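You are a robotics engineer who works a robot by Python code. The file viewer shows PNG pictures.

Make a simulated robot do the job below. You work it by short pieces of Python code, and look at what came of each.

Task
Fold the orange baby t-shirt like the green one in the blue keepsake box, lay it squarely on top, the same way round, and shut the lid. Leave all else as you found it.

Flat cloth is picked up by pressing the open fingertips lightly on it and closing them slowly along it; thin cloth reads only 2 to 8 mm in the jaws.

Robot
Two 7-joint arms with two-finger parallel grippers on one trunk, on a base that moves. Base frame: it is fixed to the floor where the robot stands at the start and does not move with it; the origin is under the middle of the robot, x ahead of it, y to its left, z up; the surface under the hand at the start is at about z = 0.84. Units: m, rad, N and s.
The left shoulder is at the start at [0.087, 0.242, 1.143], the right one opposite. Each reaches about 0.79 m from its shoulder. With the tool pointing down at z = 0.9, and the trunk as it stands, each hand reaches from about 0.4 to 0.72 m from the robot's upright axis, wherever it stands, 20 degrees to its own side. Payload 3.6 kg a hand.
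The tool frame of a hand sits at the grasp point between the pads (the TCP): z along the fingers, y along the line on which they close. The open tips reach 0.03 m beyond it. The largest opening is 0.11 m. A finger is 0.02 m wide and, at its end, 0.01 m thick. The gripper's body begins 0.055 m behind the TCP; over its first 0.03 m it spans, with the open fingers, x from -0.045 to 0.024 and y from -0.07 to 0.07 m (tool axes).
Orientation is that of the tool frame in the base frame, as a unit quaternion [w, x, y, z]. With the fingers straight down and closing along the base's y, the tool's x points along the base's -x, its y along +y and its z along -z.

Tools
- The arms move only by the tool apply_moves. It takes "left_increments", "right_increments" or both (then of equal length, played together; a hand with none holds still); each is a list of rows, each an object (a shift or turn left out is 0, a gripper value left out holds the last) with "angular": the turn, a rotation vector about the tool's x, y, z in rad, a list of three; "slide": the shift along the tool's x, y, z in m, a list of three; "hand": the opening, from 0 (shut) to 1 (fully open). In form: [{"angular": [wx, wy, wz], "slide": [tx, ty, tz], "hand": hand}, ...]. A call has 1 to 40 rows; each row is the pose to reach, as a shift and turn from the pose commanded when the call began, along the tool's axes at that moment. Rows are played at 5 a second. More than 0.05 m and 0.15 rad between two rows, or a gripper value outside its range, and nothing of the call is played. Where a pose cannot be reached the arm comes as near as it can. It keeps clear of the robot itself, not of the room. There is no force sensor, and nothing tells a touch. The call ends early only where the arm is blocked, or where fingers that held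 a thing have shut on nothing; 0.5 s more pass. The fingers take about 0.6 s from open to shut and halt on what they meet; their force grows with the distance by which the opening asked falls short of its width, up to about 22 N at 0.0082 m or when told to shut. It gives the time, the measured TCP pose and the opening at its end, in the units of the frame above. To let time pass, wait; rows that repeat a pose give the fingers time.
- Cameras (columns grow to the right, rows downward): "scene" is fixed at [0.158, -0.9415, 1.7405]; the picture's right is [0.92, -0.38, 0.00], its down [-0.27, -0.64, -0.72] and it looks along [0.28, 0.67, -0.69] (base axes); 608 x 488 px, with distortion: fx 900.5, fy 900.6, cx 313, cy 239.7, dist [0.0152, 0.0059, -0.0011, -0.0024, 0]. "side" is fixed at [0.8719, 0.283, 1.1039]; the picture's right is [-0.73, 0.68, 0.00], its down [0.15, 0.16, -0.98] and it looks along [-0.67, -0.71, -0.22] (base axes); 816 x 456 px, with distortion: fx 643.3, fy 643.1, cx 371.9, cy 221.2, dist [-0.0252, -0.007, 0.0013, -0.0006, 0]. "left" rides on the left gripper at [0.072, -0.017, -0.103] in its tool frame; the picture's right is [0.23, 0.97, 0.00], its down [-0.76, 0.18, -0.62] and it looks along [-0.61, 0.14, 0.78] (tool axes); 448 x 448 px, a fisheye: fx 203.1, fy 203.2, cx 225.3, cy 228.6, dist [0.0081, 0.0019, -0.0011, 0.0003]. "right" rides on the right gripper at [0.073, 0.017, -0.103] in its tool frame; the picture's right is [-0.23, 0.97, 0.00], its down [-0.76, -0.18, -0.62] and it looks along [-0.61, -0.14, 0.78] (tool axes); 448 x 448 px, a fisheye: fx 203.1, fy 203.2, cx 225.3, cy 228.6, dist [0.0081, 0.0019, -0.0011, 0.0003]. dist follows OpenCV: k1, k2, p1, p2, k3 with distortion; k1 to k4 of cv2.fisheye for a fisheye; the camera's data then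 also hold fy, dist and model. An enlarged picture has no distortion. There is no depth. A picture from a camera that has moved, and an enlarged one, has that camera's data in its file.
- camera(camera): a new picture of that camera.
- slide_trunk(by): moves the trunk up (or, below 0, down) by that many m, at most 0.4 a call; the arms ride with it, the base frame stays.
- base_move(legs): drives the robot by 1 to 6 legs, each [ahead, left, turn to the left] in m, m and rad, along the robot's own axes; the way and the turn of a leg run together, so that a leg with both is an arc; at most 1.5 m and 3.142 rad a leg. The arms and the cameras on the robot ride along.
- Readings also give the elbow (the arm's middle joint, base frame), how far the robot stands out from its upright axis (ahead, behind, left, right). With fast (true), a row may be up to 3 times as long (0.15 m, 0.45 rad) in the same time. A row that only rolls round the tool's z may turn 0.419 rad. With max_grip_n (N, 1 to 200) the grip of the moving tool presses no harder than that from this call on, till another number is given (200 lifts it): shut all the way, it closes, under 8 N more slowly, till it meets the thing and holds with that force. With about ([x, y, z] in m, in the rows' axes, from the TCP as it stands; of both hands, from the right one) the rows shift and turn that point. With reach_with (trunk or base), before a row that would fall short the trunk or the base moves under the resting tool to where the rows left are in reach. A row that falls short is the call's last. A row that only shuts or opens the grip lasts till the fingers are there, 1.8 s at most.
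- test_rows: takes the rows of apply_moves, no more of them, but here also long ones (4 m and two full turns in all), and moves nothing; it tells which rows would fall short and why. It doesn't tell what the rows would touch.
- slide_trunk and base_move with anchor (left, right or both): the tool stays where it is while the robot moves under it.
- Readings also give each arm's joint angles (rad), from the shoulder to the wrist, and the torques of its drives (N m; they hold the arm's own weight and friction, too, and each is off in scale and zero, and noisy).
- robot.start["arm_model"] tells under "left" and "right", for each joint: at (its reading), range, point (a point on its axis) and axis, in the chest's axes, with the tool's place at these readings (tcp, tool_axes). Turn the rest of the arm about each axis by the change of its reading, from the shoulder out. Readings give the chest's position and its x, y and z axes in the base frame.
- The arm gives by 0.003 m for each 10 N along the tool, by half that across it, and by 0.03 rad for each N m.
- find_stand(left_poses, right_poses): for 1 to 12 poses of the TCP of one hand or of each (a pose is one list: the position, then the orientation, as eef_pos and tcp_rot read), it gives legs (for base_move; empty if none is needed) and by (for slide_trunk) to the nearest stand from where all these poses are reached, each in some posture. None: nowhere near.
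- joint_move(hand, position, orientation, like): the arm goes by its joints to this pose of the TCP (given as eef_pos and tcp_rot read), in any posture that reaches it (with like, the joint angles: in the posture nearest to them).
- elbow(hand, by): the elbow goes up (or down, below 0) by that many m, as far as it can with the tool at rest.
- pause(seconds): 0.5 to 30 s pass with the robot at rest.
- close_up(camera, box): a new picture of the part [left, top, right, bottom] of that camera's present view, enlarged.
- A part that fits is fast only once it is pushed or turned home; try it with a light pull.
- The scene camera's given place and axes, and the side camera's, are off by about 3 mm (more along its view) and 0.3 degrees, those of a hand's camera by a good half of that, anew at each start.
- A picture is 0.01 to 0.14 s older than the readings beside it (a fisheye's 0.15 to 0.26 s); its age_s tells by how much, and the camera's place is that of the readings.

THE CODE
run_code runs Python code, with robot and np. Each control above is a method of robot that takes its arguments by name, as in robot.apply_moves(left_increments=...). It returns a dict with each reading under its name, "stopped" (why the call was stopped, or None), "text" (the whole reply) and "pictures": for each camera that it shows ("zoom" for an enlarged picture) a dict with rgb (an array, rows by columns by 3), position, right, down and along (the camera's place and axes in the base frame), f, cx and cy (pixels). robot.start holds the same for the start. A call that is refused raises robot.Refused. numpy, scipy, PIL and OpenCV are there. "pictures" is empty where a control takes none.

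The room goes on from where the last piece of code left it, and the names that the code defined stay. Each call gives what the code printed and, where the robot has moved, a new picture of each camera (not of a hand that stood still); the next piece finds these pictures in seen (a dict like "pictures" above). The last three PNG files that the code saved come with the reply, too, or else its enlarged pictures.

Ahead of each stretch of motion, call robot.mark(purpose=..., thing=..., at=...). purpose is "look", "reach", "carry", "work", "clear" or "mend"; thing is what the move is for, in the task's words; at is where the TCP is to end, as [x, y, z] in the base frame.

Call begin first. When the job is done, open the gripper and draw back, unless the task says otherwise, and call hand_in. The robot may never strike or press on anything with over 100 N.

Request:
begin()

```text
The code runs in /workdir/runs/start0.
time_s: 0.0
left_eef_pos: [0.3491, -0.0036, 0.9791]
left_tcp_rot: [0.001, 0.0, 1.0, 0.001]
left_finger_gap: 0.11
left_joint angles: [1.864, 0.22, -1.576, 2.059, 2.265, -1.869, 2.433]
left_joint torques: [13.03, 1.28, 6.39, -1.02, 0.08, -0.07, -0.05]
left_elbow: [0.3959, 0.282, 1.1759]
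right_eef_pos: [0.3727, -0.4544, 1.0788]
right_tcp_rot: [-0.005, -0.001, 1.0, 0.001]
right_finger_gap: 0.11
right_joint angles: [2.548, 1.529, -1.958, 1.977, 2.765, -2.51, 1.471]
right_joint torques: [6.03, -8.51, 5.62, -1.2, 0.07, 0.03, -0.04]
right_elbow: [0.1231, -0.552, 1.1641]
trunk travel left (down, up): [-0.26, 0.503]
robot x, y, heading: [0.0005, -0.0003, -0.0]
stands out: [0.46, 0.27, 0.34, 0.62]
chest position: [0.0674, -0.0004, 1.1465]
chest axes: [[0.9825, 0.0, -0.1864], [0.0, 1.0, 0.0002], [0.1864, -0.0002, 0.9825]]
at 0 s; pictures: scene, right, left, side
```

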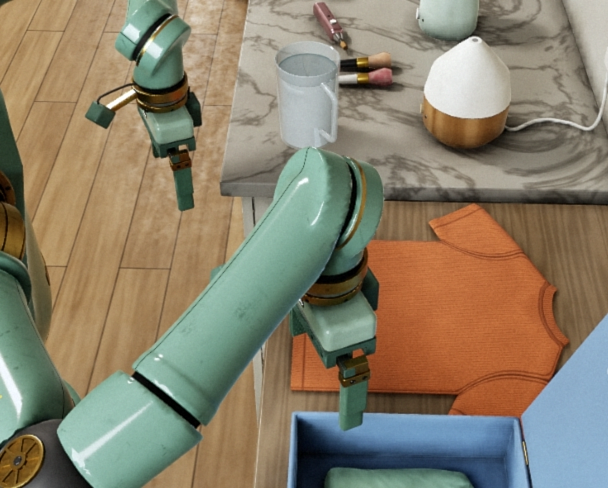

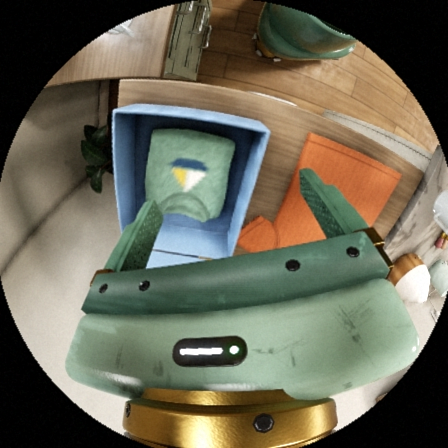

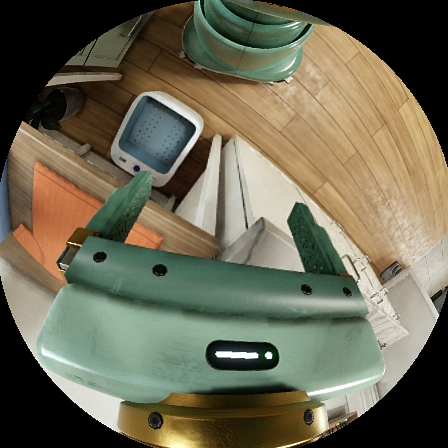

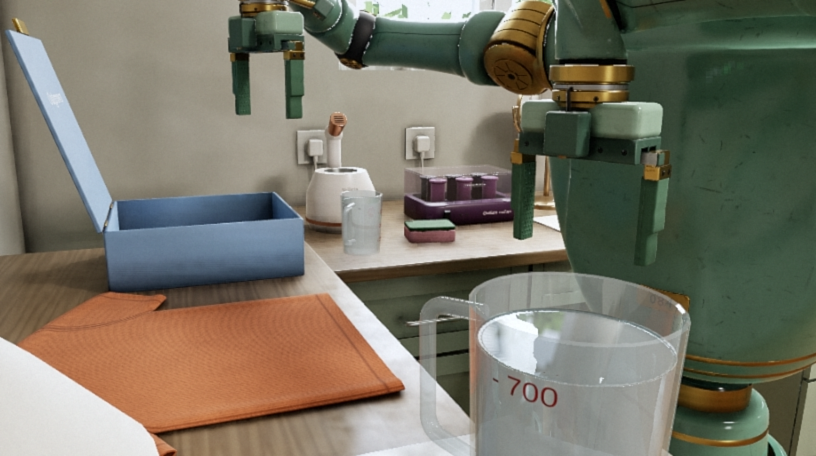

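```python
import numpy as np, cv2
from PIL import Image
print(robot.start.keys())
for k,v in robot.start['pictures'].items():
    print(k, {a:(b if a!='rgb' else b.shape) for a,b in v.items()})
print(robot.start['arm_model'])
z=robot.close_up(camera='right', box=[100,80,300,280])
print({a:(b if a!='rgb' else b.shape) for a,b in z['pictures']['zoom'].items()})
Image.fromarray(z['pictures']['zoom']['rgb']).save('z1.png')
z2=robot.close_up(camera='scene', box=[260,180,608,488])
Image.fromarray(z2['pictures']['zoom']['rgb']).save('z2.png')
z3=robot.close_up(camera='side', box=[0,0,440,456])
Image.fromarray(z3['pictures']['zoom']['rgb']).save('z3.png')
```

```text
dict_keys(['stopped', 'text', 'time_s', 'left_eef_pos', 'left_tcp_rot', 'left_finger_gap', 'left_joint angles', 'left_joint torques', 'left_elbow', 'right_eef_pos', 'right_tcp_rot', 'right_finger_gap', 'right_joint angles', 'right_joint torques', 'right_elbow', 'trunk travel left (down, up)', 'robot x, y, heading', 'stands out', 'chest position', 'chest axes', 'pictures', 'arm_model'])
scene {'position': array([ 0.158 , -0.9415,  1.7405]), 'right': array([ 0.923 , -0.3847,  0.    ]), 'down': array([-0.2655, -0.6369, -0.7237]), 'along': array([ 0.2785,  0.668 , -0.6901]), 'f': 900.5, 'cx': 313.0, 'cy': 239.7, 'fy': 900.6, 'dist': array([ 0.0152,  0.0059, -0.0011, -0.0024,  0.    ]), 'model': 'radial', 'age_s': 0.067, 'rgb': (488, 608, 3)}
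right {'position': array([ 0.3007, -0.4374,  1.1825]), 'right': array([ 2.265e-01,  9.741e-01, -1.000e-04]), 'down': array([ 0.7685, -0.1785,  0.6145]), 'along': array([ 0.5985, -0.1393, -0.789 ]), 'f': 203.1, 'cx': 225.3, 'cy': 228.6, 'fy': 203.2, 'dist': array([ 0.0081,  0.0019, -0.0011,  0.0003]), 'model': 'fisheye', 'age_s': 0.169, 'rgb': (448, 448, 3)}
left {'position': array([ 0.2762, -0.0218,  1.0819]), 'right': array([-0.2277,  0.9738,  0.0029]), 'down': array([0.7607, 0.176 , 0.6247]), 'along': array([ 0.6078,  0.1444, -0.7808]), 'f': 203.1, 'cx': 225.3, 'cy': 228.6, 'fy': 203.2, 'dist': array([ 0.0081,  0.0019, -0.0011,  0.0003]), 'model': 'fisheye', 'age_s': 0.201, 'rgb': (448, 448, 3)}
side {'position': array([0.8719, 0.283 , 1.1039]), 'right': array([-0.7308,  0.6825,  0.    ]), 'down': array([ 0.1506,  0.1612, -0.9754]), 'along': array([-0.6657, -0.7128, -0.2206]), 'f': 643.3, 'cx': 371.9, 'cy': 221.2, 'fy': 643.1, 'dist': array([-0.0252, -0.007 ,  0.0013, -0.0006,  0.    ]), 'model': 'radial', 'age_s': 0.085, 'rgb': (456, 816, 3)}
{'left': {'at': [1.86349, 0.22061, -1.57516, 2.05879, 2.26474, -1.87012, 2.43281], 'range': [[-1.15192, 2.96706], [-0.40143, 2.56563], [-2.56563, 2.56563], [0.03491, 2.51327], [-2.86234, 2.86234], [-2.86234, 2.86234], [-3.00197, 3.00197]], 'point': [[0.0194, 0.1739, 0.0001], [0.0194, 0.242, 0.0001], [0.1068, 0.2624, 0.0265], [0.317, 0.2818, 0.0898], [0.3207, 0.1852, 0.0905], [0.2714, -0.0037, 0.0749], [0.2818, -0.0036, 0.0209]], 'axis': [[0.0, -1.0, 0.0002], [-0.289, 0.0002, 0.9573], [-0.9341, -0.2189, -0.2819], [0.2881, 0.0041, -0.9576], [0.2518, 0.9645, 0.0799], [-0.6486, 0.656, 0.386], [-0.1887, -0.0019, 0.982]], 'slides': [False, False, False, False, False, False, False], 'tcp': [0.3073, -0.0033, -0.1117], 'tool_axes': [[-0.982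, -0.0008, -0.1887], [-0.0011, 1.0, 0.0017], [0.1887, 0.0019, -0.982]]}, 'right': {'at': [2.54836, 1.52838, -1.95878, 1.97728, 2.76478, -2.51013, 1.47114], 'range': [[-1.15192, 2.96706], [-0.40143, 2.56563], [-2.56563, 2.56563], [0.03491, 2.51327], [-2.86234, 2.86234], [-2.86234, 2.86234], [-3.00197, 3.00197]], 'point': [[0.0194, -0.1734, 0.0002], [0.0194, -0.2415, 0.0002], [0.0216, -0.335, 0.0035], [0.051, -0.552, 0.0275], [0.1306, -0.5386, 0.0806], [0.2782, -0.4542, 0.1778], [0.2879, -0.4541, 0.1237]], 'axis': [[0.0, -1.0, 0.0002], [0.8294, -0.0001, -0.5587], [0.0236, -0.9991, 0.0353], [-0.5566, 0.0162, 0.8306], [0.7534, 0.4311, 0.4964], [0.9365, -0.0848, -0.3402], [0.1767, 0.0011, -0.9843]], 'slides': [False, False, False, False, False, False, False], 'tcp': [0.3117, -0.454, -0.0092], 'tool_axes': [[-0.9843, -0.001, -0.1767], [-0.0011, 1.0, 0.0009], [0.1767, 0.0011, -0.9843]]}}
{'position': array([ 0.3007, -0.4374,  1.1825]), 'right': array([ 2.265e-01,  9.741e-01, -1.000e-04]), 'down': array([ 0.7685, -0.1785,  0.6145]), 'along': array([ 0.5985, -0.1393, -0.789 ]), 'f': 325.8, 'cx': 292.9, 'cy': 349.1, 'age_s': 0.169, 'rgb': (448, 448, 3)}
at 0 s; pictures: z1.png, z2.png, z3.png
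```

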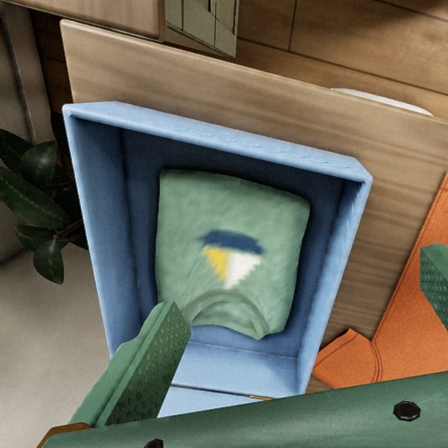

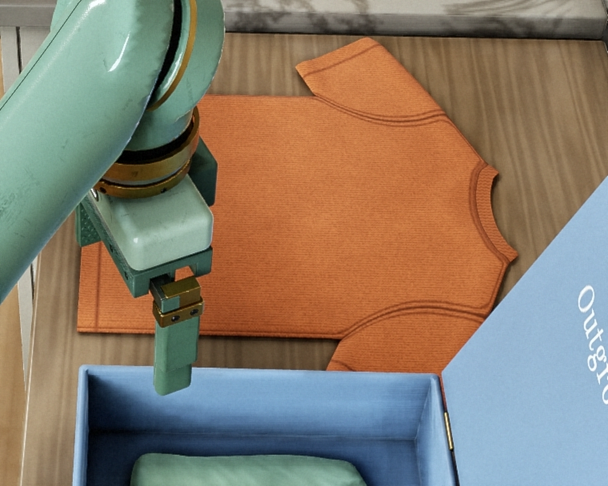

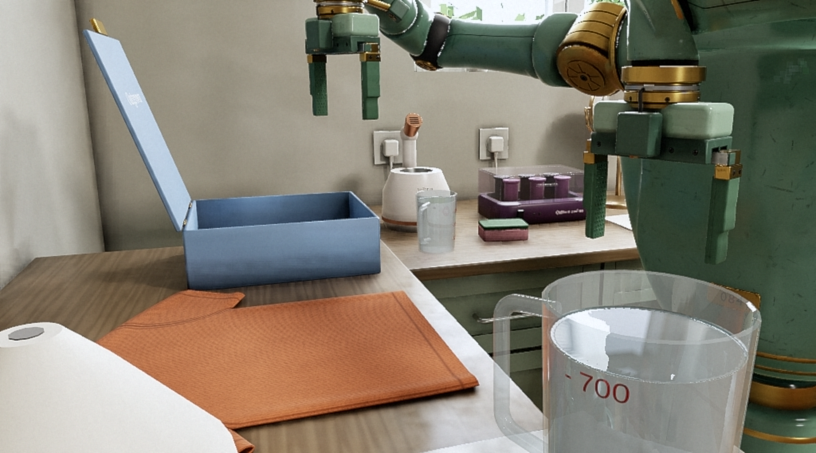

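```python
def Kd(c):
    K=np.array([[c['f'],0,c['cx']],[0,c.get('fy',c['f']),c['cy']],[0,0,1.]])
    return K
def Rc(c):
    R=np.array([c['right'],c['down'],c['along']],float)
    u,s,vt=np.linalg.svd(R); return u@vt
def proj(c,P):
    P=np.asarray(P,float).reshape(-1,3)
    X=(P-c['position'])@Rc(c).T
    m=c.get('model')
    K=Kd(c)
    if m=='fisheye':
        r=np.hypot(X[:,0],X[:,1])+1e-12; th=np.arctan2(r,X[:,2]); d=c['dist']
        td=th*(1+d[0]*th**2+d[1]*th**4+d[2]*th**6+d[3]*th**8)
        x=X[:,0]/r*td;y=X[:,1]/r*td
    else:
        x=X[:,0]/X[:,2];y=X[:,1]/X[:,2]
        if m=='radial':
            k1,k2,p1,p2,k3=c['dist']; r2=x*x+y*y
            f=1+k1*r2+k2*r2**2+k3*r2**3
            x,y=x*f+2*p1*x*y+p2*(r2+2*x*x), y*f+p1*(r2+2*y*y)+2*p2*x*y
    return np.stack([K[0,0]*x+K[0,2],K[1,1]*y+K[1,2]],1)
def ray(c,uv):
    K=Kd(c);m=c.get('model')
    x=(uv[0]-K[0,2])/K[0,0];y=(uv[1]-K[1,2])/K[1,1]
    if m=='fisheye':
        td=np.hypot(x,y);th=td;d=c['dist']
        for i in range(20): th=td/(1+d[0]*th**2+d[1]*th**4+d[2]*th**6+d[3]*th**8)
        v=np.array([x/td*np.sin(th),y/td*np.sin(th),np.cos(th)])
    elif m=='radial':
        p=cv2.undistortPoints(np.array([[uv]],float),K,np.array(c['dist']))[0,0]
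        v=np.array([p[0],p[1],1])
    else: v=np.array([x,y,1])
    v=Rc(c).T@v
    return v/np.linalg.norm(v)
def onz(c,uv,z):
    v=ray(c,uv);p=c['position']
    return p+v*(z-p[2])/v[2]
def tri(obs):
    A=np.zeros((3,3));b=np.zeros(3)
    for c,uv in obs:
        v=ray(c,uv);M=np.eye(3)-np.outer(v,v);A+=M;b+=M@c['position']
    P=np.linalg.solve(A,b)
    res=[np.linalg.norm(np.cross(P-c['position'],ray(c,uv))) for c,uv in obs]
    return P,np.round(res,4)
np.set_printoptions(precision=4,suppress=True)
def ortho(c,z,x0=0.15,x1=0.85,y0=-0.8,y1=0.0,s=1200,grid=True):
    # picture: up=+x, left=+y
    H=int((x1-x0)*s);W=int((y1-y0)*s)
    xs=x1-(np.arange(H)+.5)/s; ys=y1-(np.arange(W)+.5)/s
    X,Y=np.meshgrid(xs,ys,indexing='ij')
    uv=proj(c,np.stack([X.ravel(),Y.ravel(),np.full(X.size,z)],1)).astype(np.float32)
    im=cv2.remap(c['rgb'],uv[:,0].reshape(H,W),uv[:,1].reshape(H,W),cv2.INTER_CUBIC)
    if grid:
        for x in np.arange(np.ceil(x0*20)/20,x1,0.05):
            r=int((x1-x)*s); ov=im.copy(); cv2.line(ov,(0,r),(W,r),(255,255,255),1); im=cv2.addWeighted(ov,.35,im,.65,0); cv2.putText(im,'%.2f'%x,(2,r-2),0,.4,(255,255,0),1)
        for y in np.arange(np.ceil(y0*20)/20,y1,0.05):
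            q=int((y1-y)*s); ov=im.copy(); cv2.line(ov,(q,0),(q,H),(255,255,255),1); im=cv2.addWeighted(ov,.35,im,.65,0); cv2.putText(im,'%.2f'%y,(q+2,12),0,.4,(255,255,0),1)
    return im
S0=robot.start['pictures']
for k in ['scene','right','side']:
    Image.fromarray(ortho(S0[k],0.84)).save('o_%s.png'%k)
print(tri([(S0['scene'],(291,390)),(S0['side'],(329,293))]))
print(tri([(S0['scene'],(292,413)),(S0['side'],(303,219)),(S0['right'],(269,129))]))
print(tri([(S0['scene'],(521,418)),(S0['side'],(104,233))]))
```

```text
(array([ 0.3928, -0.3079,  0.8409]), array([0., 0.]))
(array([ 0.3612, -0.3934,  0.9169]), array([0.0023, 0.0041, 0.0045]))
(array([ 0.5922, -0.4944,  0.9176]), array([0.0004, 0.0004]))
at 0 s; pictures: o_scene.png, o_right.png, o_side.png
```

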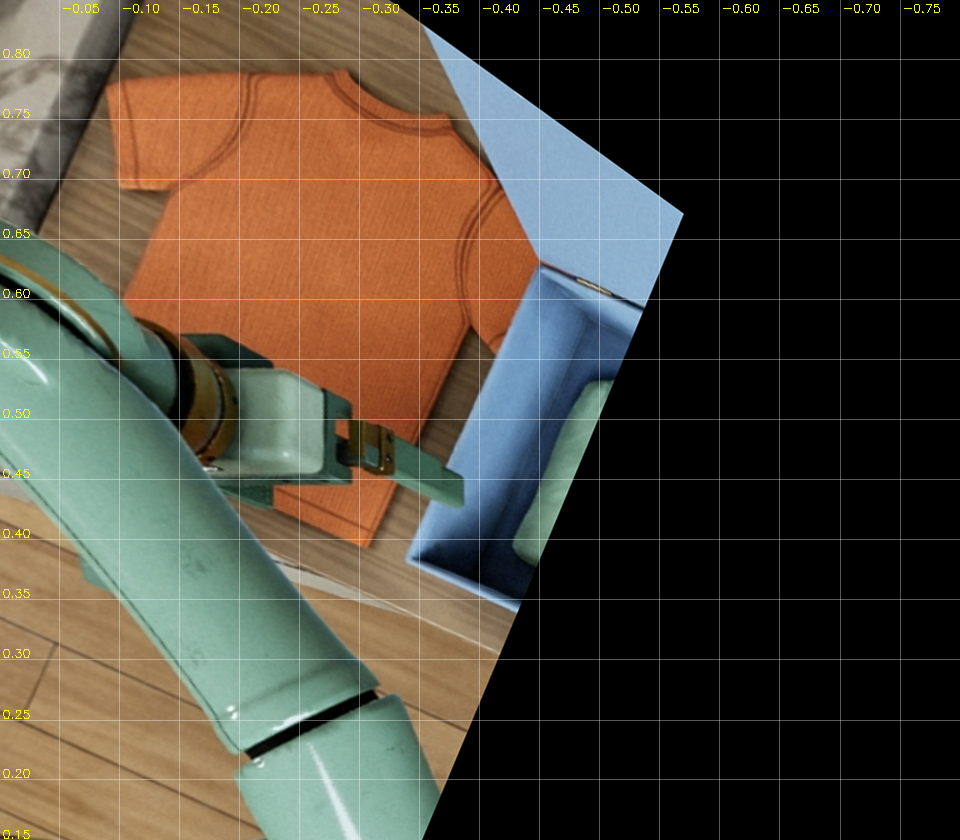

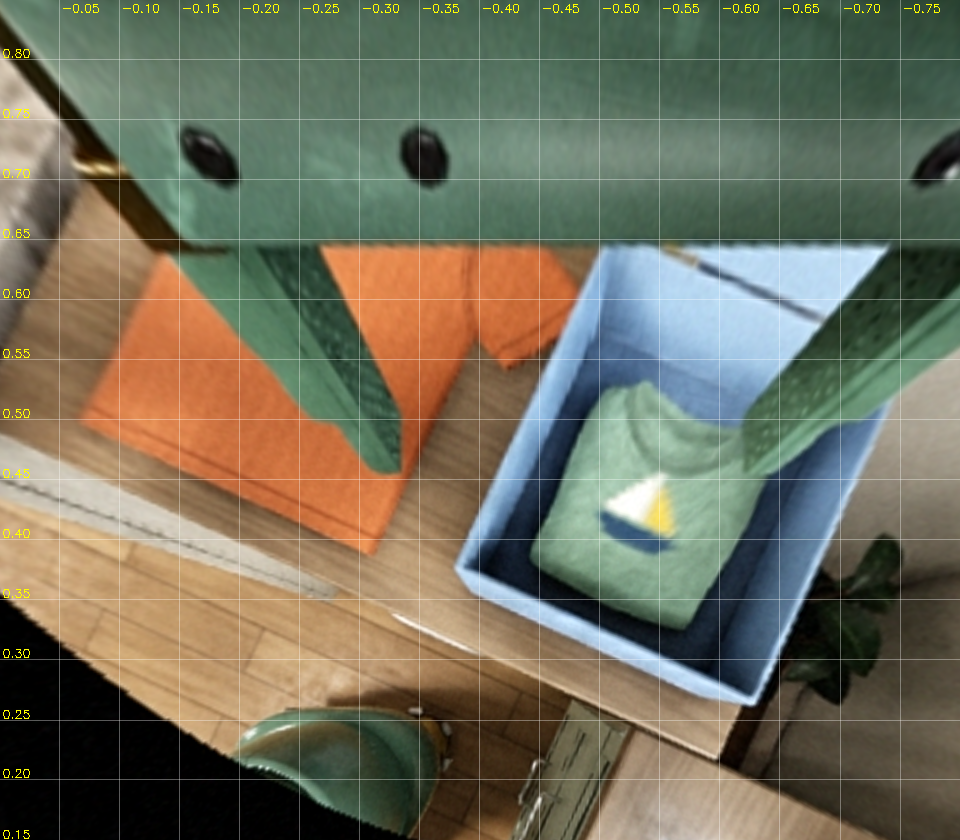

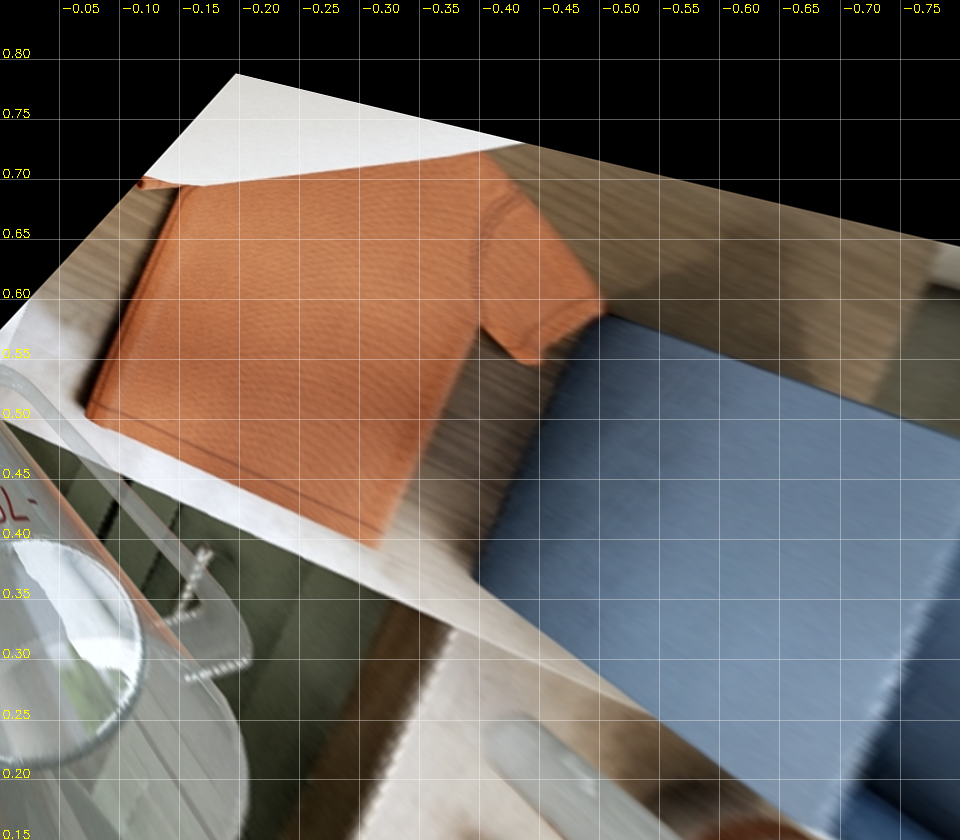

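```python
TH=np.radians(-23.6)
U=np.array([np.cos(TH),np.sin(TH),0]);V=np.array([-np.sin(TH),np.cos(TH),0]);Z=np.array([0,0,1.])
def W(u,v,z): return u*U+v*V+z*Z
def T(P): P=np.asarray(P); return np.array([P@U,P@V,P[2]])
def orth(c,z,u0=0.42,u1=0.90,v0=-0.48,v1=0.36,s=1400,grid=True,step=0.05):
    H=int((u1-u0)*s);Wd=int((v1-v0)*s)
    us=u1-(np.arange(H)+.5)/s; vs=v1-(np.arange(Wd)+.5)/s
    A,B=np.meshgrid(us,vs,indexing='ij')
    P=A.reshape(-1,1)*U+B.reshape(-1,1)*V+z*Z
    uv=proj(c,P).astype(np.float32)
    im=cv2.remap(c['rgb'],uv[:,0].reshape(H,Wd),uv[:,1].reshape(H,Wd),cv2.INTER_CUBIC)
    if grid:
        ov=im.copy()
        for x in np.arange(np.ceil(u0/step)*step,u1,step):
            r=int(round((u1-x)*s)); cv2.line(ov,(0,r),(Wd,r),(255,255,255),1)
        for y in np.arange(np.ceil(v0/step)*step,v1,step):
            q=int(round((v1-y)*s)); cv2.line(ov,(q,0),(q,H),(255,255,255),1)
        im=cv2.addWeighted(ov,.3,im,.7,0)
        for x in np.arange(np.ceil(u0/step)*step,u1,step):
            r=int(round((u1-x)*s)); cv2.putText(im,'%.2f'%x,(2,r-2),0,.4,(255,255,0),1)
        for y in np.arange(np.ceil(v0/step)*step,v1,step):
            q=int(round((v1-y)*s)); cv2.putText(im,'%.2f'%y,(q+2,12),0,.4,(255,255,0),1)
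    return im
def save(im,n): Image.fromarray(im).save(n)
save(orth(S0['scene'],0.841),'a.png')
save(orth(S0['right'],0.841),'b.png')
save(orth(S0['right'],0.917),'c.png')
```

```text
at 0 s; pictures: a.png, b.png, c.png
```

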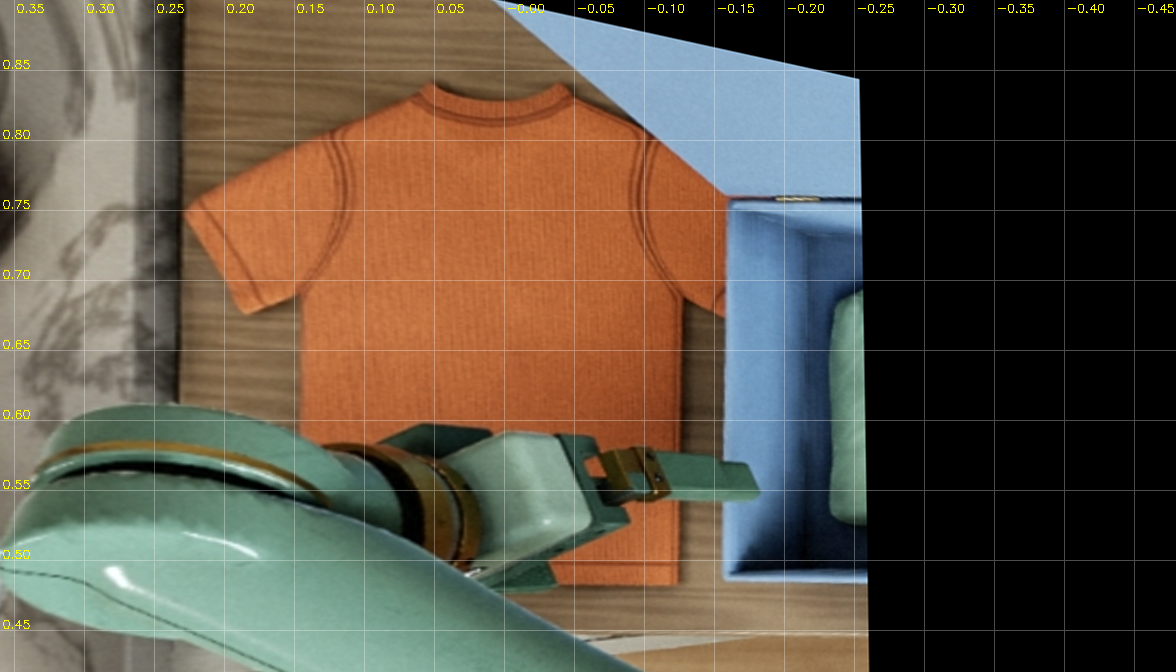

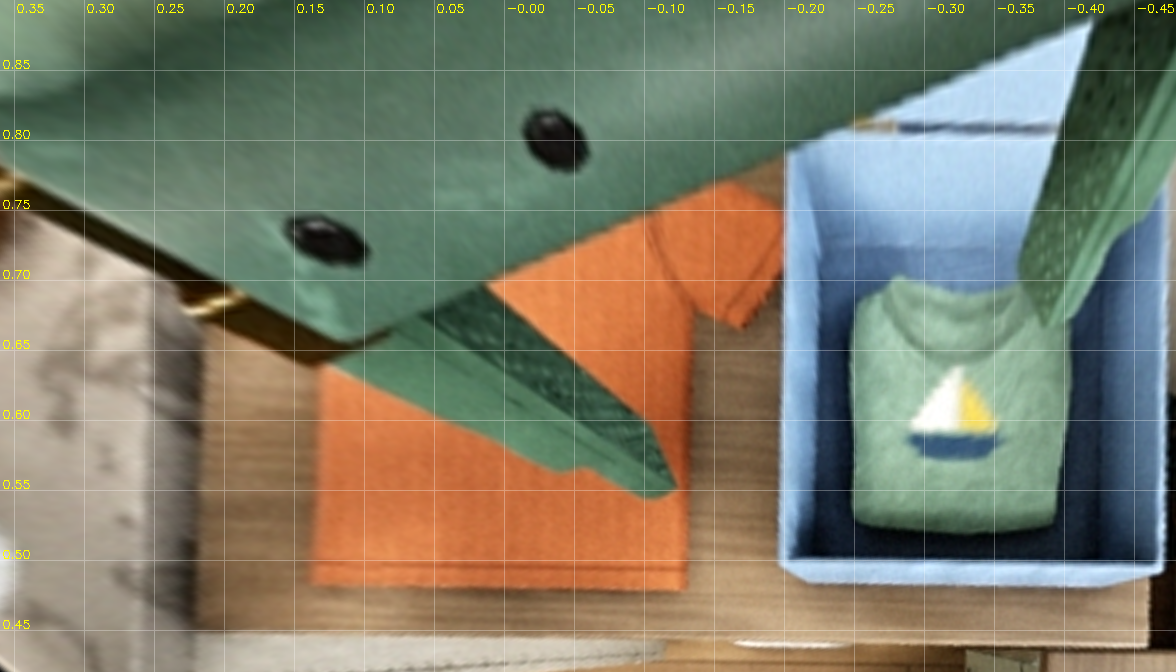

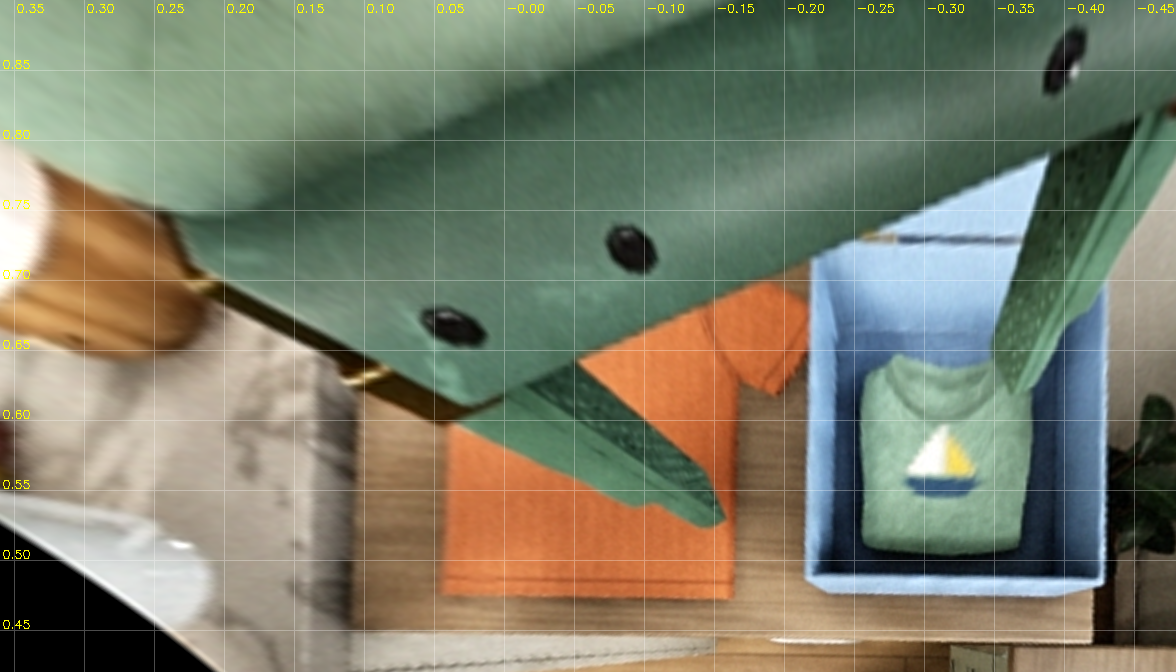

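```python
from scipy.spatial.transform import Rotation as Rot
a=orth(S0['left'],0.12,u0=-0.2,u1=0.9,v0=-0.7,v1=0.7,s=500,step=0.1)
b=orth(S0['right'],0.12,u0=-0.2,u1=0.9,v0=-0.7,v1=0.7,s=500,step=0.1)
save(np.vstack([a,b]),'a.png')
a=orth(S0['side'],0.84,u0=-0.4,u1=1.1,v0=-0.9,v1=0.5,s=500,step=0.1)
b=orth(S0['right'],0.84,u0=-0.4,u1=1.1,v0=-0.9,v1=0.5,s=500,step=0.1)
save(np.hstack([a,b]),'b.png')
z=robot.close_up(camera='side', box=[480,60,700,280]);save(z['pictures']['zoom']['rgb'],'c.png')
def quat(R): q=Rot.from_matrix(R).as_quat(); return [q[3],q[0],q[1],q[2]]
def qR(q): return Rot.from_quat([q[1],q[2],q[3],q[0]]).as_matrix()
R0=np.column_stack([-U,V,-Z])
def ori(yaw=0,lean_u=0,lean_v=0):
    # yaw about vertical; lean_u: top of hand leans toward +u ; lean_v: top leans toward +v
    return (Rot.from_rotvec(-U*np.radians(lean_v))*Rot.from_rotvec(V*np.radians(lean_u))*Rot.from_rotvec(Z*np.radians(yaw))).as_matrix()@R0
def pose(u,v,z,R): return list(map(float,W(u,v,z)))+list(map(float,quat(R)))
r=robot.find_stand(left_poses=[pose(0.72,0.19,0.87,R0),pose(0.72,-0.03,0.88,R0),pose(0.81,0.06,0.87,R0)],right_poses=[pose(0.51,0.12,0.87,R0),pose(0.72,-0.17,0.87,R0),pose(0.81,-0.05,0.87,R0)])
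print(r['text'])
```

```text
legs: [[0.15, 0.0, 0.0], [0.0, 0.0, -0.524]]
by: -0.2
at 0 s; pictures: scene, side, a.png, b.png, c.png
```

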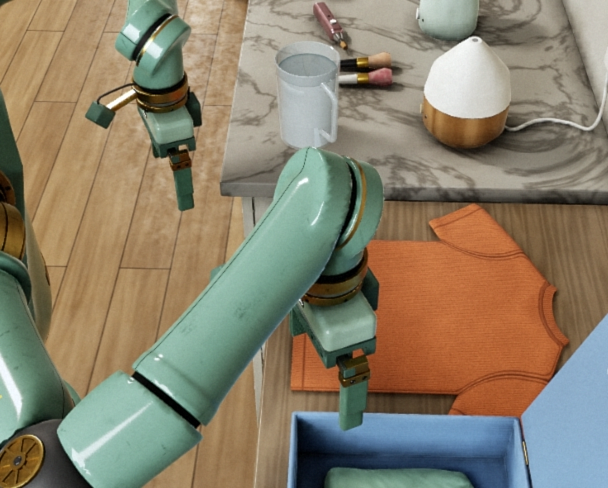

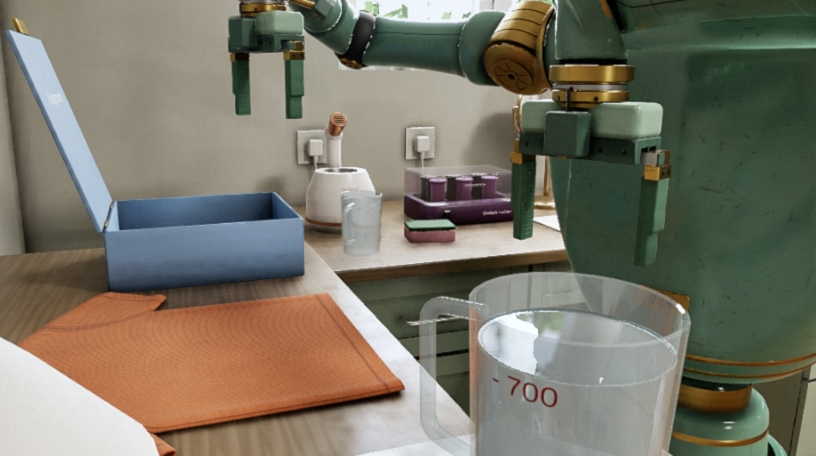

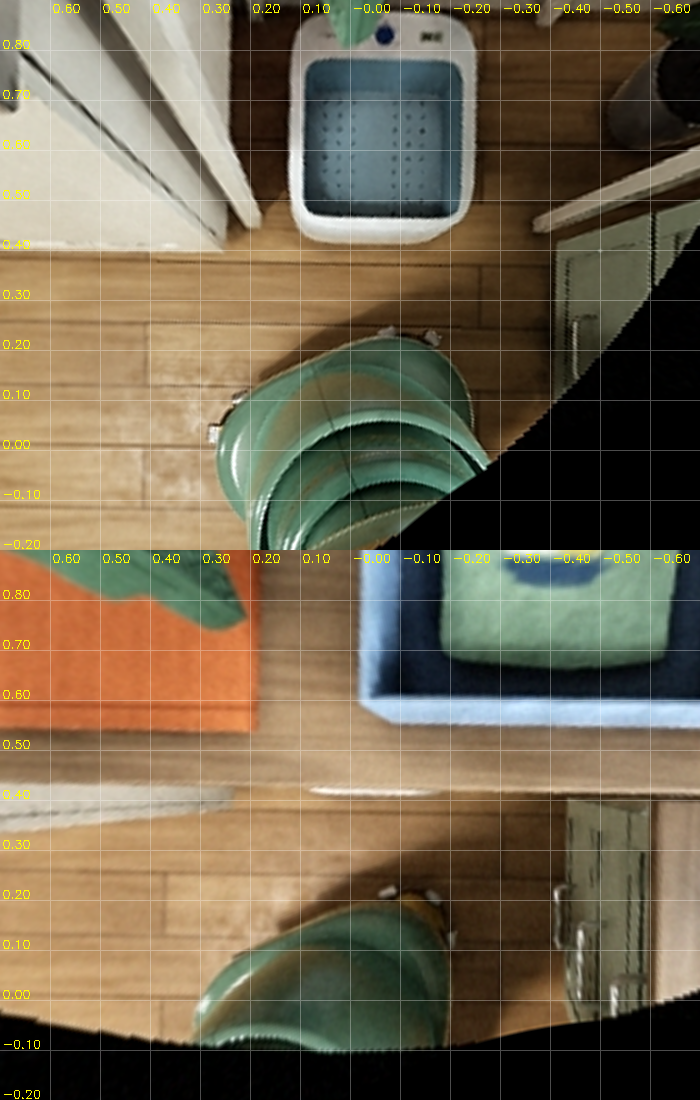

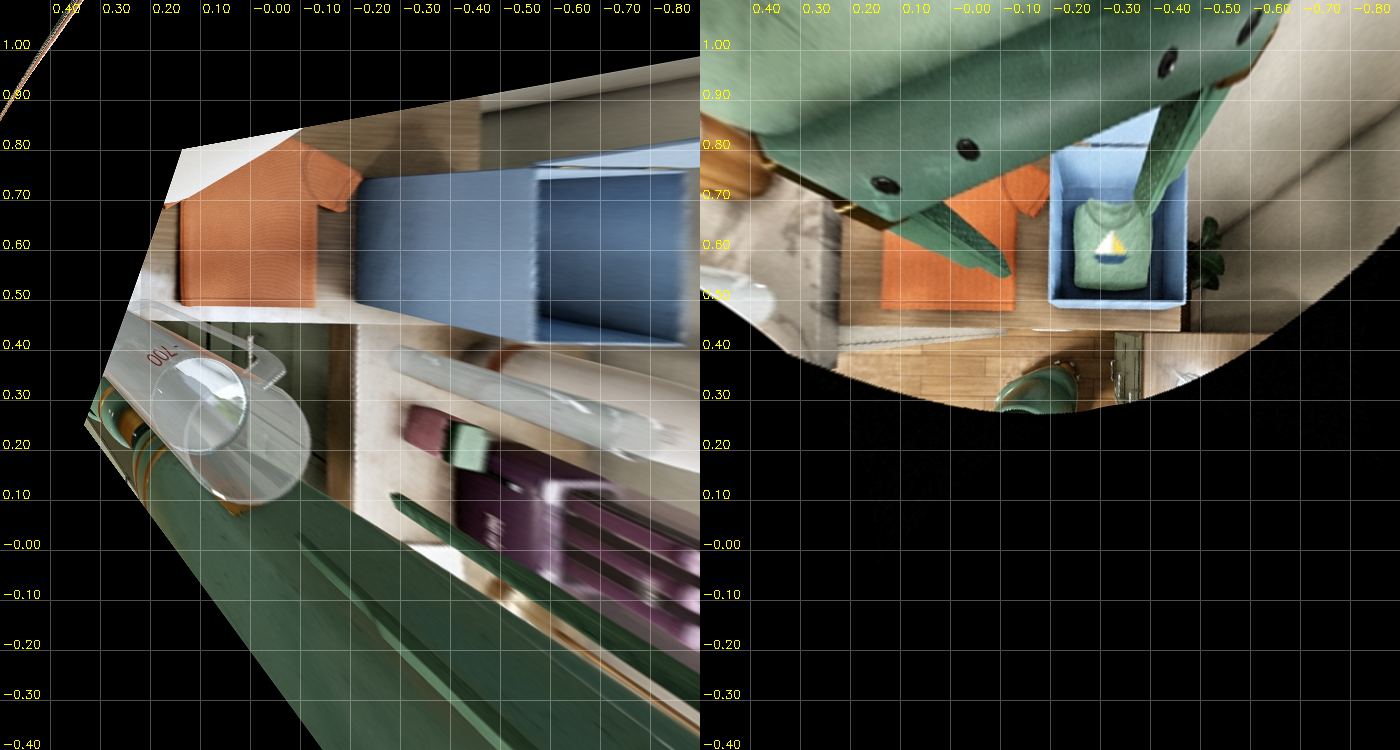

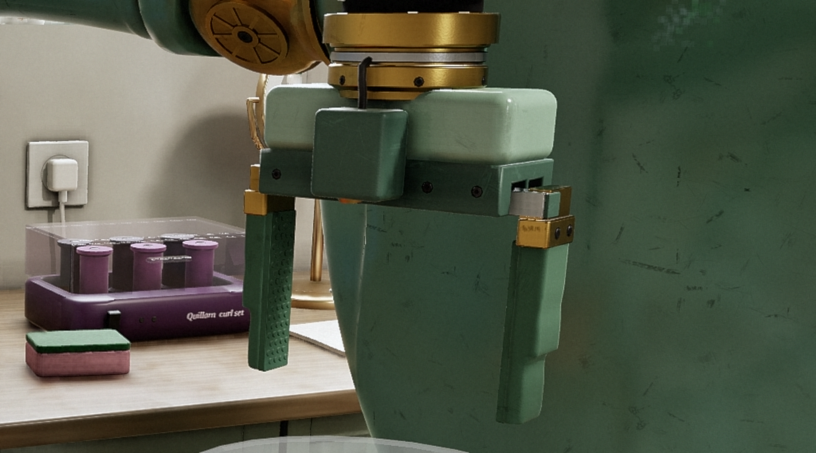

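```python
z=robot.close_up(camera='scene', box=[480,260,590,370]);save(z['pictures']['zoom']['rgb'],'a.png')
z=robot.close_up(camera='side', box=[270,340,420,440]);save(z['pictures']['zoom']['rgb'],'b.png')
z=robot.close_up(camera='right', box=[135,115,245,235]);save(z['pictures']['zoom']['rgb'],'c.png')
```

```text
at 0 s; pictures: a.png, b.png, c.png
```

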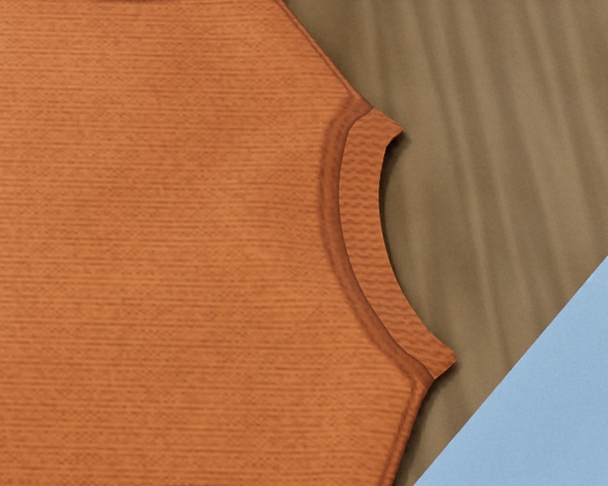

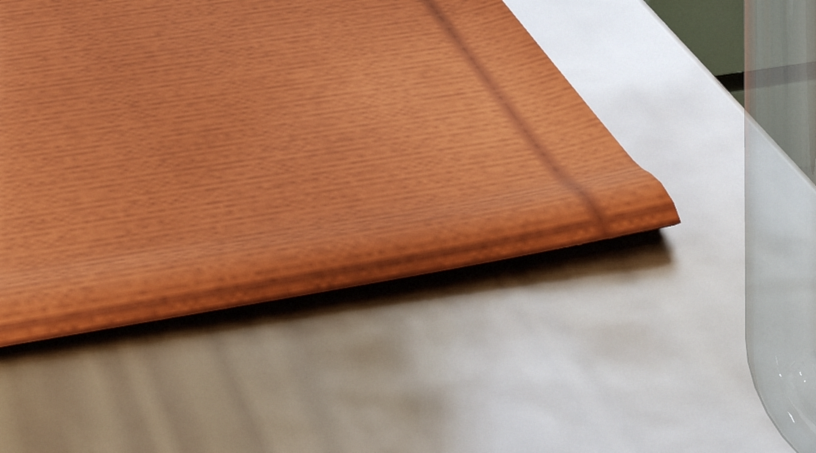

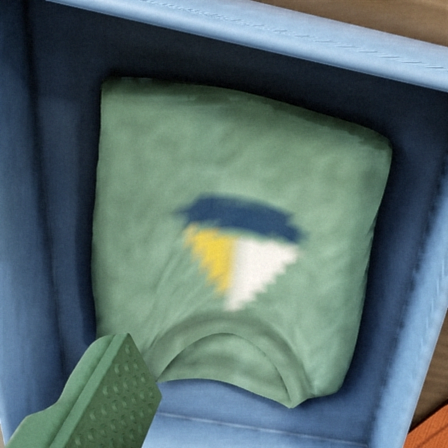

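```python
def zs(cam,box):
    return robot.close_up(camera=cam, box=box)['pictures']['zoom']
Z1=zs('side',[80,180,330,320]);save(Z1['rgb'],'a.png')
Z2=zs('scene',[270,370,420,488]);save(Z2['rgb'],'b.png')
Z3=zs('scene',[420,370,570,488]);save(Z3['rgb'],'c.png')
```

```text
at 0 s; pictures: a.png, b.png, c.png
```

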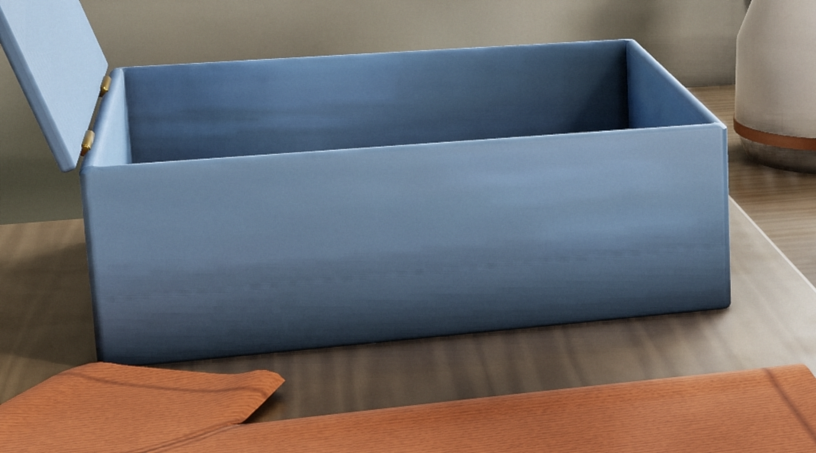

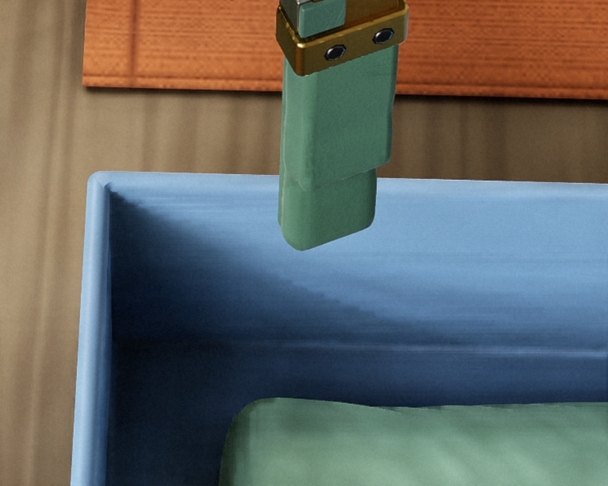

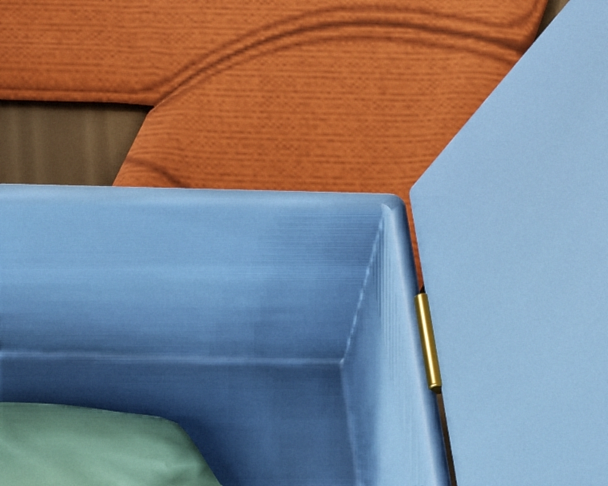

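```python
def tt(obs):
    P,r=tri(obs); return T(P),r
print('rim FL',tt([(Z1,(725,124)),(Z2,(90,171))]))
print('rim BL',tt([(Z1,(81,166)),(Z3,(402,194))]))
def onv(c,uv,v):
    d=ray(c,uv);p=c['position']; return T(p+d*(v-p@V)/(d@V))
def onu(c,uv,u):
    d=ray(c,uv);p=c['position']; return T(p+d*(u-p@U)/(d@U))
vb=tt([(Z1,(725,124)),(Z2,(90,171))])[0][1]
print('bottom FL',onv(Z1,(731,307),vb),'bottom BL',onv(Z1,(99,365),vb))
print('rim FR',T(onz(Z1,(631,39),0.917)),'rim BR',T(onz(Z1,(115,68),0.917)))
print('lid top L',onv(S0['side'],(6,31),vb),'lid tab',onv(S0['side'],(17,18),-0.322), onv(S0['side'],(27,34),-0.322))
print('hem R',tt([(Z1,(806,365)),(Z2,(82,86))]))
print('armpit R',tt([(Z1,(240,423)),(Z3,(152,107))]))
print('green near-left', tt([(Z2,(245,403)),(S0['right'],(234,139))]))
print('green far-left', tt([(Z3,(175,420)),(S0['right'],(222,213))]))
print('box floor FL', onv(Z2,(113,343),vb-0.005))
print('jug rim', tt([(S0['scene'],(308,61)),(S0['side'],(580,303))]))
print('marble corner', T(onz(S0['scene'],(221,183),0.87)),T(onz(S0['scene'],(221,195),0.84)))
print('humid top',T(onz(S0['scene'],(475,38),1.0)))

AM=robot.start['arm_model']
def fk(side,q,chest):
    m=AM[side]; R=np.eye(3); t=np.zeros(3); pts=[];axs=[]
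    for i in range(7):
        p=np.array(m['point'][i]);a=np.array(m['axis'][i]);a=a/np.linalg.norm(a)
        pts.append(R@p+t);axs.append(R@a)
        Ri=Rot.from_rotvec(a*(q[i]-m['at'][i])).as_matrix()
        t=t+R@(p-Ri@p); R=R@Ri
    tcp=R@np.array(m['tcp'])+t; Rt=R@np.array(m['tool_axes']).T
    cp,cR=chest
    return cR@tcp+cp, cR@Rt, np.array(pts)@cR.T+cp, np.array(axs)@cR.T
def chest_of(r): return (np.array(r['chest position']),np.array(r['chest axes']).T)
st=robot.start
for s in ['left','right']:
    p,R,pts,ax=fk(s,st[s+'_joint angles'],chest_of(st)); print(p,st[s+'_eef_pos']); print(pts)
def ik(side,P,R,chest,q0,it=100,margin=0.05):
    q=np.array(q0,float);rg=np.array(AM[side]['range'])
    for k in range(it):
        p,Rt,pts,ax=fk(side,q,chest)
        e=np.r_[P-p,0.3*Rot.from_matrix(R@Rt.T).as_rotvec()]
        if np.linalg.norm(e)<2e-4: break
        J=np.vstack([np.cross(ax,p-pts).T,0.3*ax.T])
        w=np.ones(7)
        for _ in range(3):
            Jw=J*w
            dq=w*(Jw.T@np.linalg.solve(Jw@Jw.T+1e-4*np.eye(6),e))
            bad=((q+dq<rg[:,0]+margin)&(dq<0))|((q+dq>rg[:,1]-margin)&(dq>0))
            if not bad.any(): break
            w[bad]=0.01
        n=np.abs(dq).max()
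        if n>0.15: dq*=0.15/n
        q=np.clip(q+dq,rg[:,0]+margin*0.5,rg[:,1]-margin*0.5)
    return q,np.linalg.norm(e)
```

```text
rim FL (array([ 0.4912, -0.2127,  0.9187]), array([0.0023, 0.0023]))
rim BL (array([ 0.7397, -0.2155,  0.9194]), array([0.0017, 0.0017]))
bottom FL [ 0.4929 -0.2127  0.8389] bottom BL [ 0.7414 -0.2127  0.8418]
rim FR [ 0.4903 -0.4325  0.917 ] rim BR [ 0.7372 -0.4364  0.917 ]
lid top L [ 0.8227 -0.2127  1.1542] lid tab [ 0.827  -0.322   1.1768] [ 0.8175 -0.322   1.1575]
hem R (array([ 0.4833, -0.1255,  0.8408]), array([0.001, 0.001]))
armpit R (array([ 0.6896, -0.1297,  0.8412]), array([0.0019, 0.0019]))
green near-left (array([ 0.5256, -0.2515,  0.8624]), array([0.0069, 0.0069]))
green far-left (array([ 0.6795, -0.2423,  0.8408]), array([0.0053, 0.0053]))
box floor FL [ 0.4945 -0.2177  0.844 ]
jug rim (array([0.4948, 0.3678, 0.9984]), array([0.0004, 0.0004]))
marble corner [0.3664 0.234  0.87  ] [0.3636 0.2413 0.84  ]
humid top [0.7531 0.4356 1.    ]
[ 0.3482 -0.0038  0.9793] [0.3491, -0.0036, 0.9791]
[[ 0.0865  0.1735  1.143 ]
 [ 0.0865  0.2416  1.143 ]
 [ 0.1773  0.2619  1.1527]
 [ 0.3956  0.2812  1.1758]
 [ 0.3993  0.1846  1.1757]
 [ 0.3478 -0.0043  1.1694]
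 [ 0.3479 -0.0041  1.1144]]
[ 0.3719 -0.4545  1.0793] [0.3727, -0.4544, 1.0788]
[[ 0.0865 -0.1738  1.143 ]
 [ 0.0865 -0.2419  1.143 ]
 [ 0.0892 -0.3354  1.1458]
 [ 0.1225 -0.5524  1.1638]
 [ 0.2106 -0.5391  1.2012]
 [ 0.3738 -0.4549  1.2693]
 [ 0.3732 -0.4547  1.2143]]
at 0 s; pictures: none, as the robot has not moved
```

```python
robot.mark(purpose='reach',thing='orange baby t-shirt',at=list(map(float,W(0.50,0.0,0.979))))
r=robot.base_move(legs=[[0.153,-0.032,float(TH)]])
print(r['text'])
last=r
```

```text
time_s: 2.8
left_eef_pos: [0.4596, -0.2069, 0.9787]
left_tcp_rot: [0.001, 0.205, 0.979, 0.002]
left_finger_gap: 0.11
left_joint angles: [1.862, 0.22, -1.576, 2.058, 2.264, -1.869, 2.431]
left_joint torques: [13.54, 1.52, 6.14, -0.96, 0.12, -0.1, 0.05]
left_elbow: [0.617, 0.0361, 1.1761]
right_eef_pos: [0.2997, -0.629, 1.0782]
right_tcp_rot: [-0.005, 0.205, 0.979, 0.002]
right_finger_gap: 0.11
right_joint angles: [2.548, 1.527, -1.958, 1.977, 2.763, -2.508, 1.47]
right_joint torques: [5.69, -8.92, 6.06, -1.16, 0.13, -0.05, -0.01]
right_elbow: [0.0311, -0.6179, 1.1639]
trunk travel left (down, up): [-0.26, 0.503]
robot x, y, heading: [0.1427, -0.0619, -0.412]
stands out: [0.46, 0.32, 0.34, 0.62]
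chest position: [0.2033, -0.0902, 1.1463]
chest axes: [[0.8993, -0.3955, -0.1866], [0.4027, 0.9153, 0.0004], [0.1707, -0.0755, 0.9824]]
at 3 s; pictures: scene, right, left, side
```

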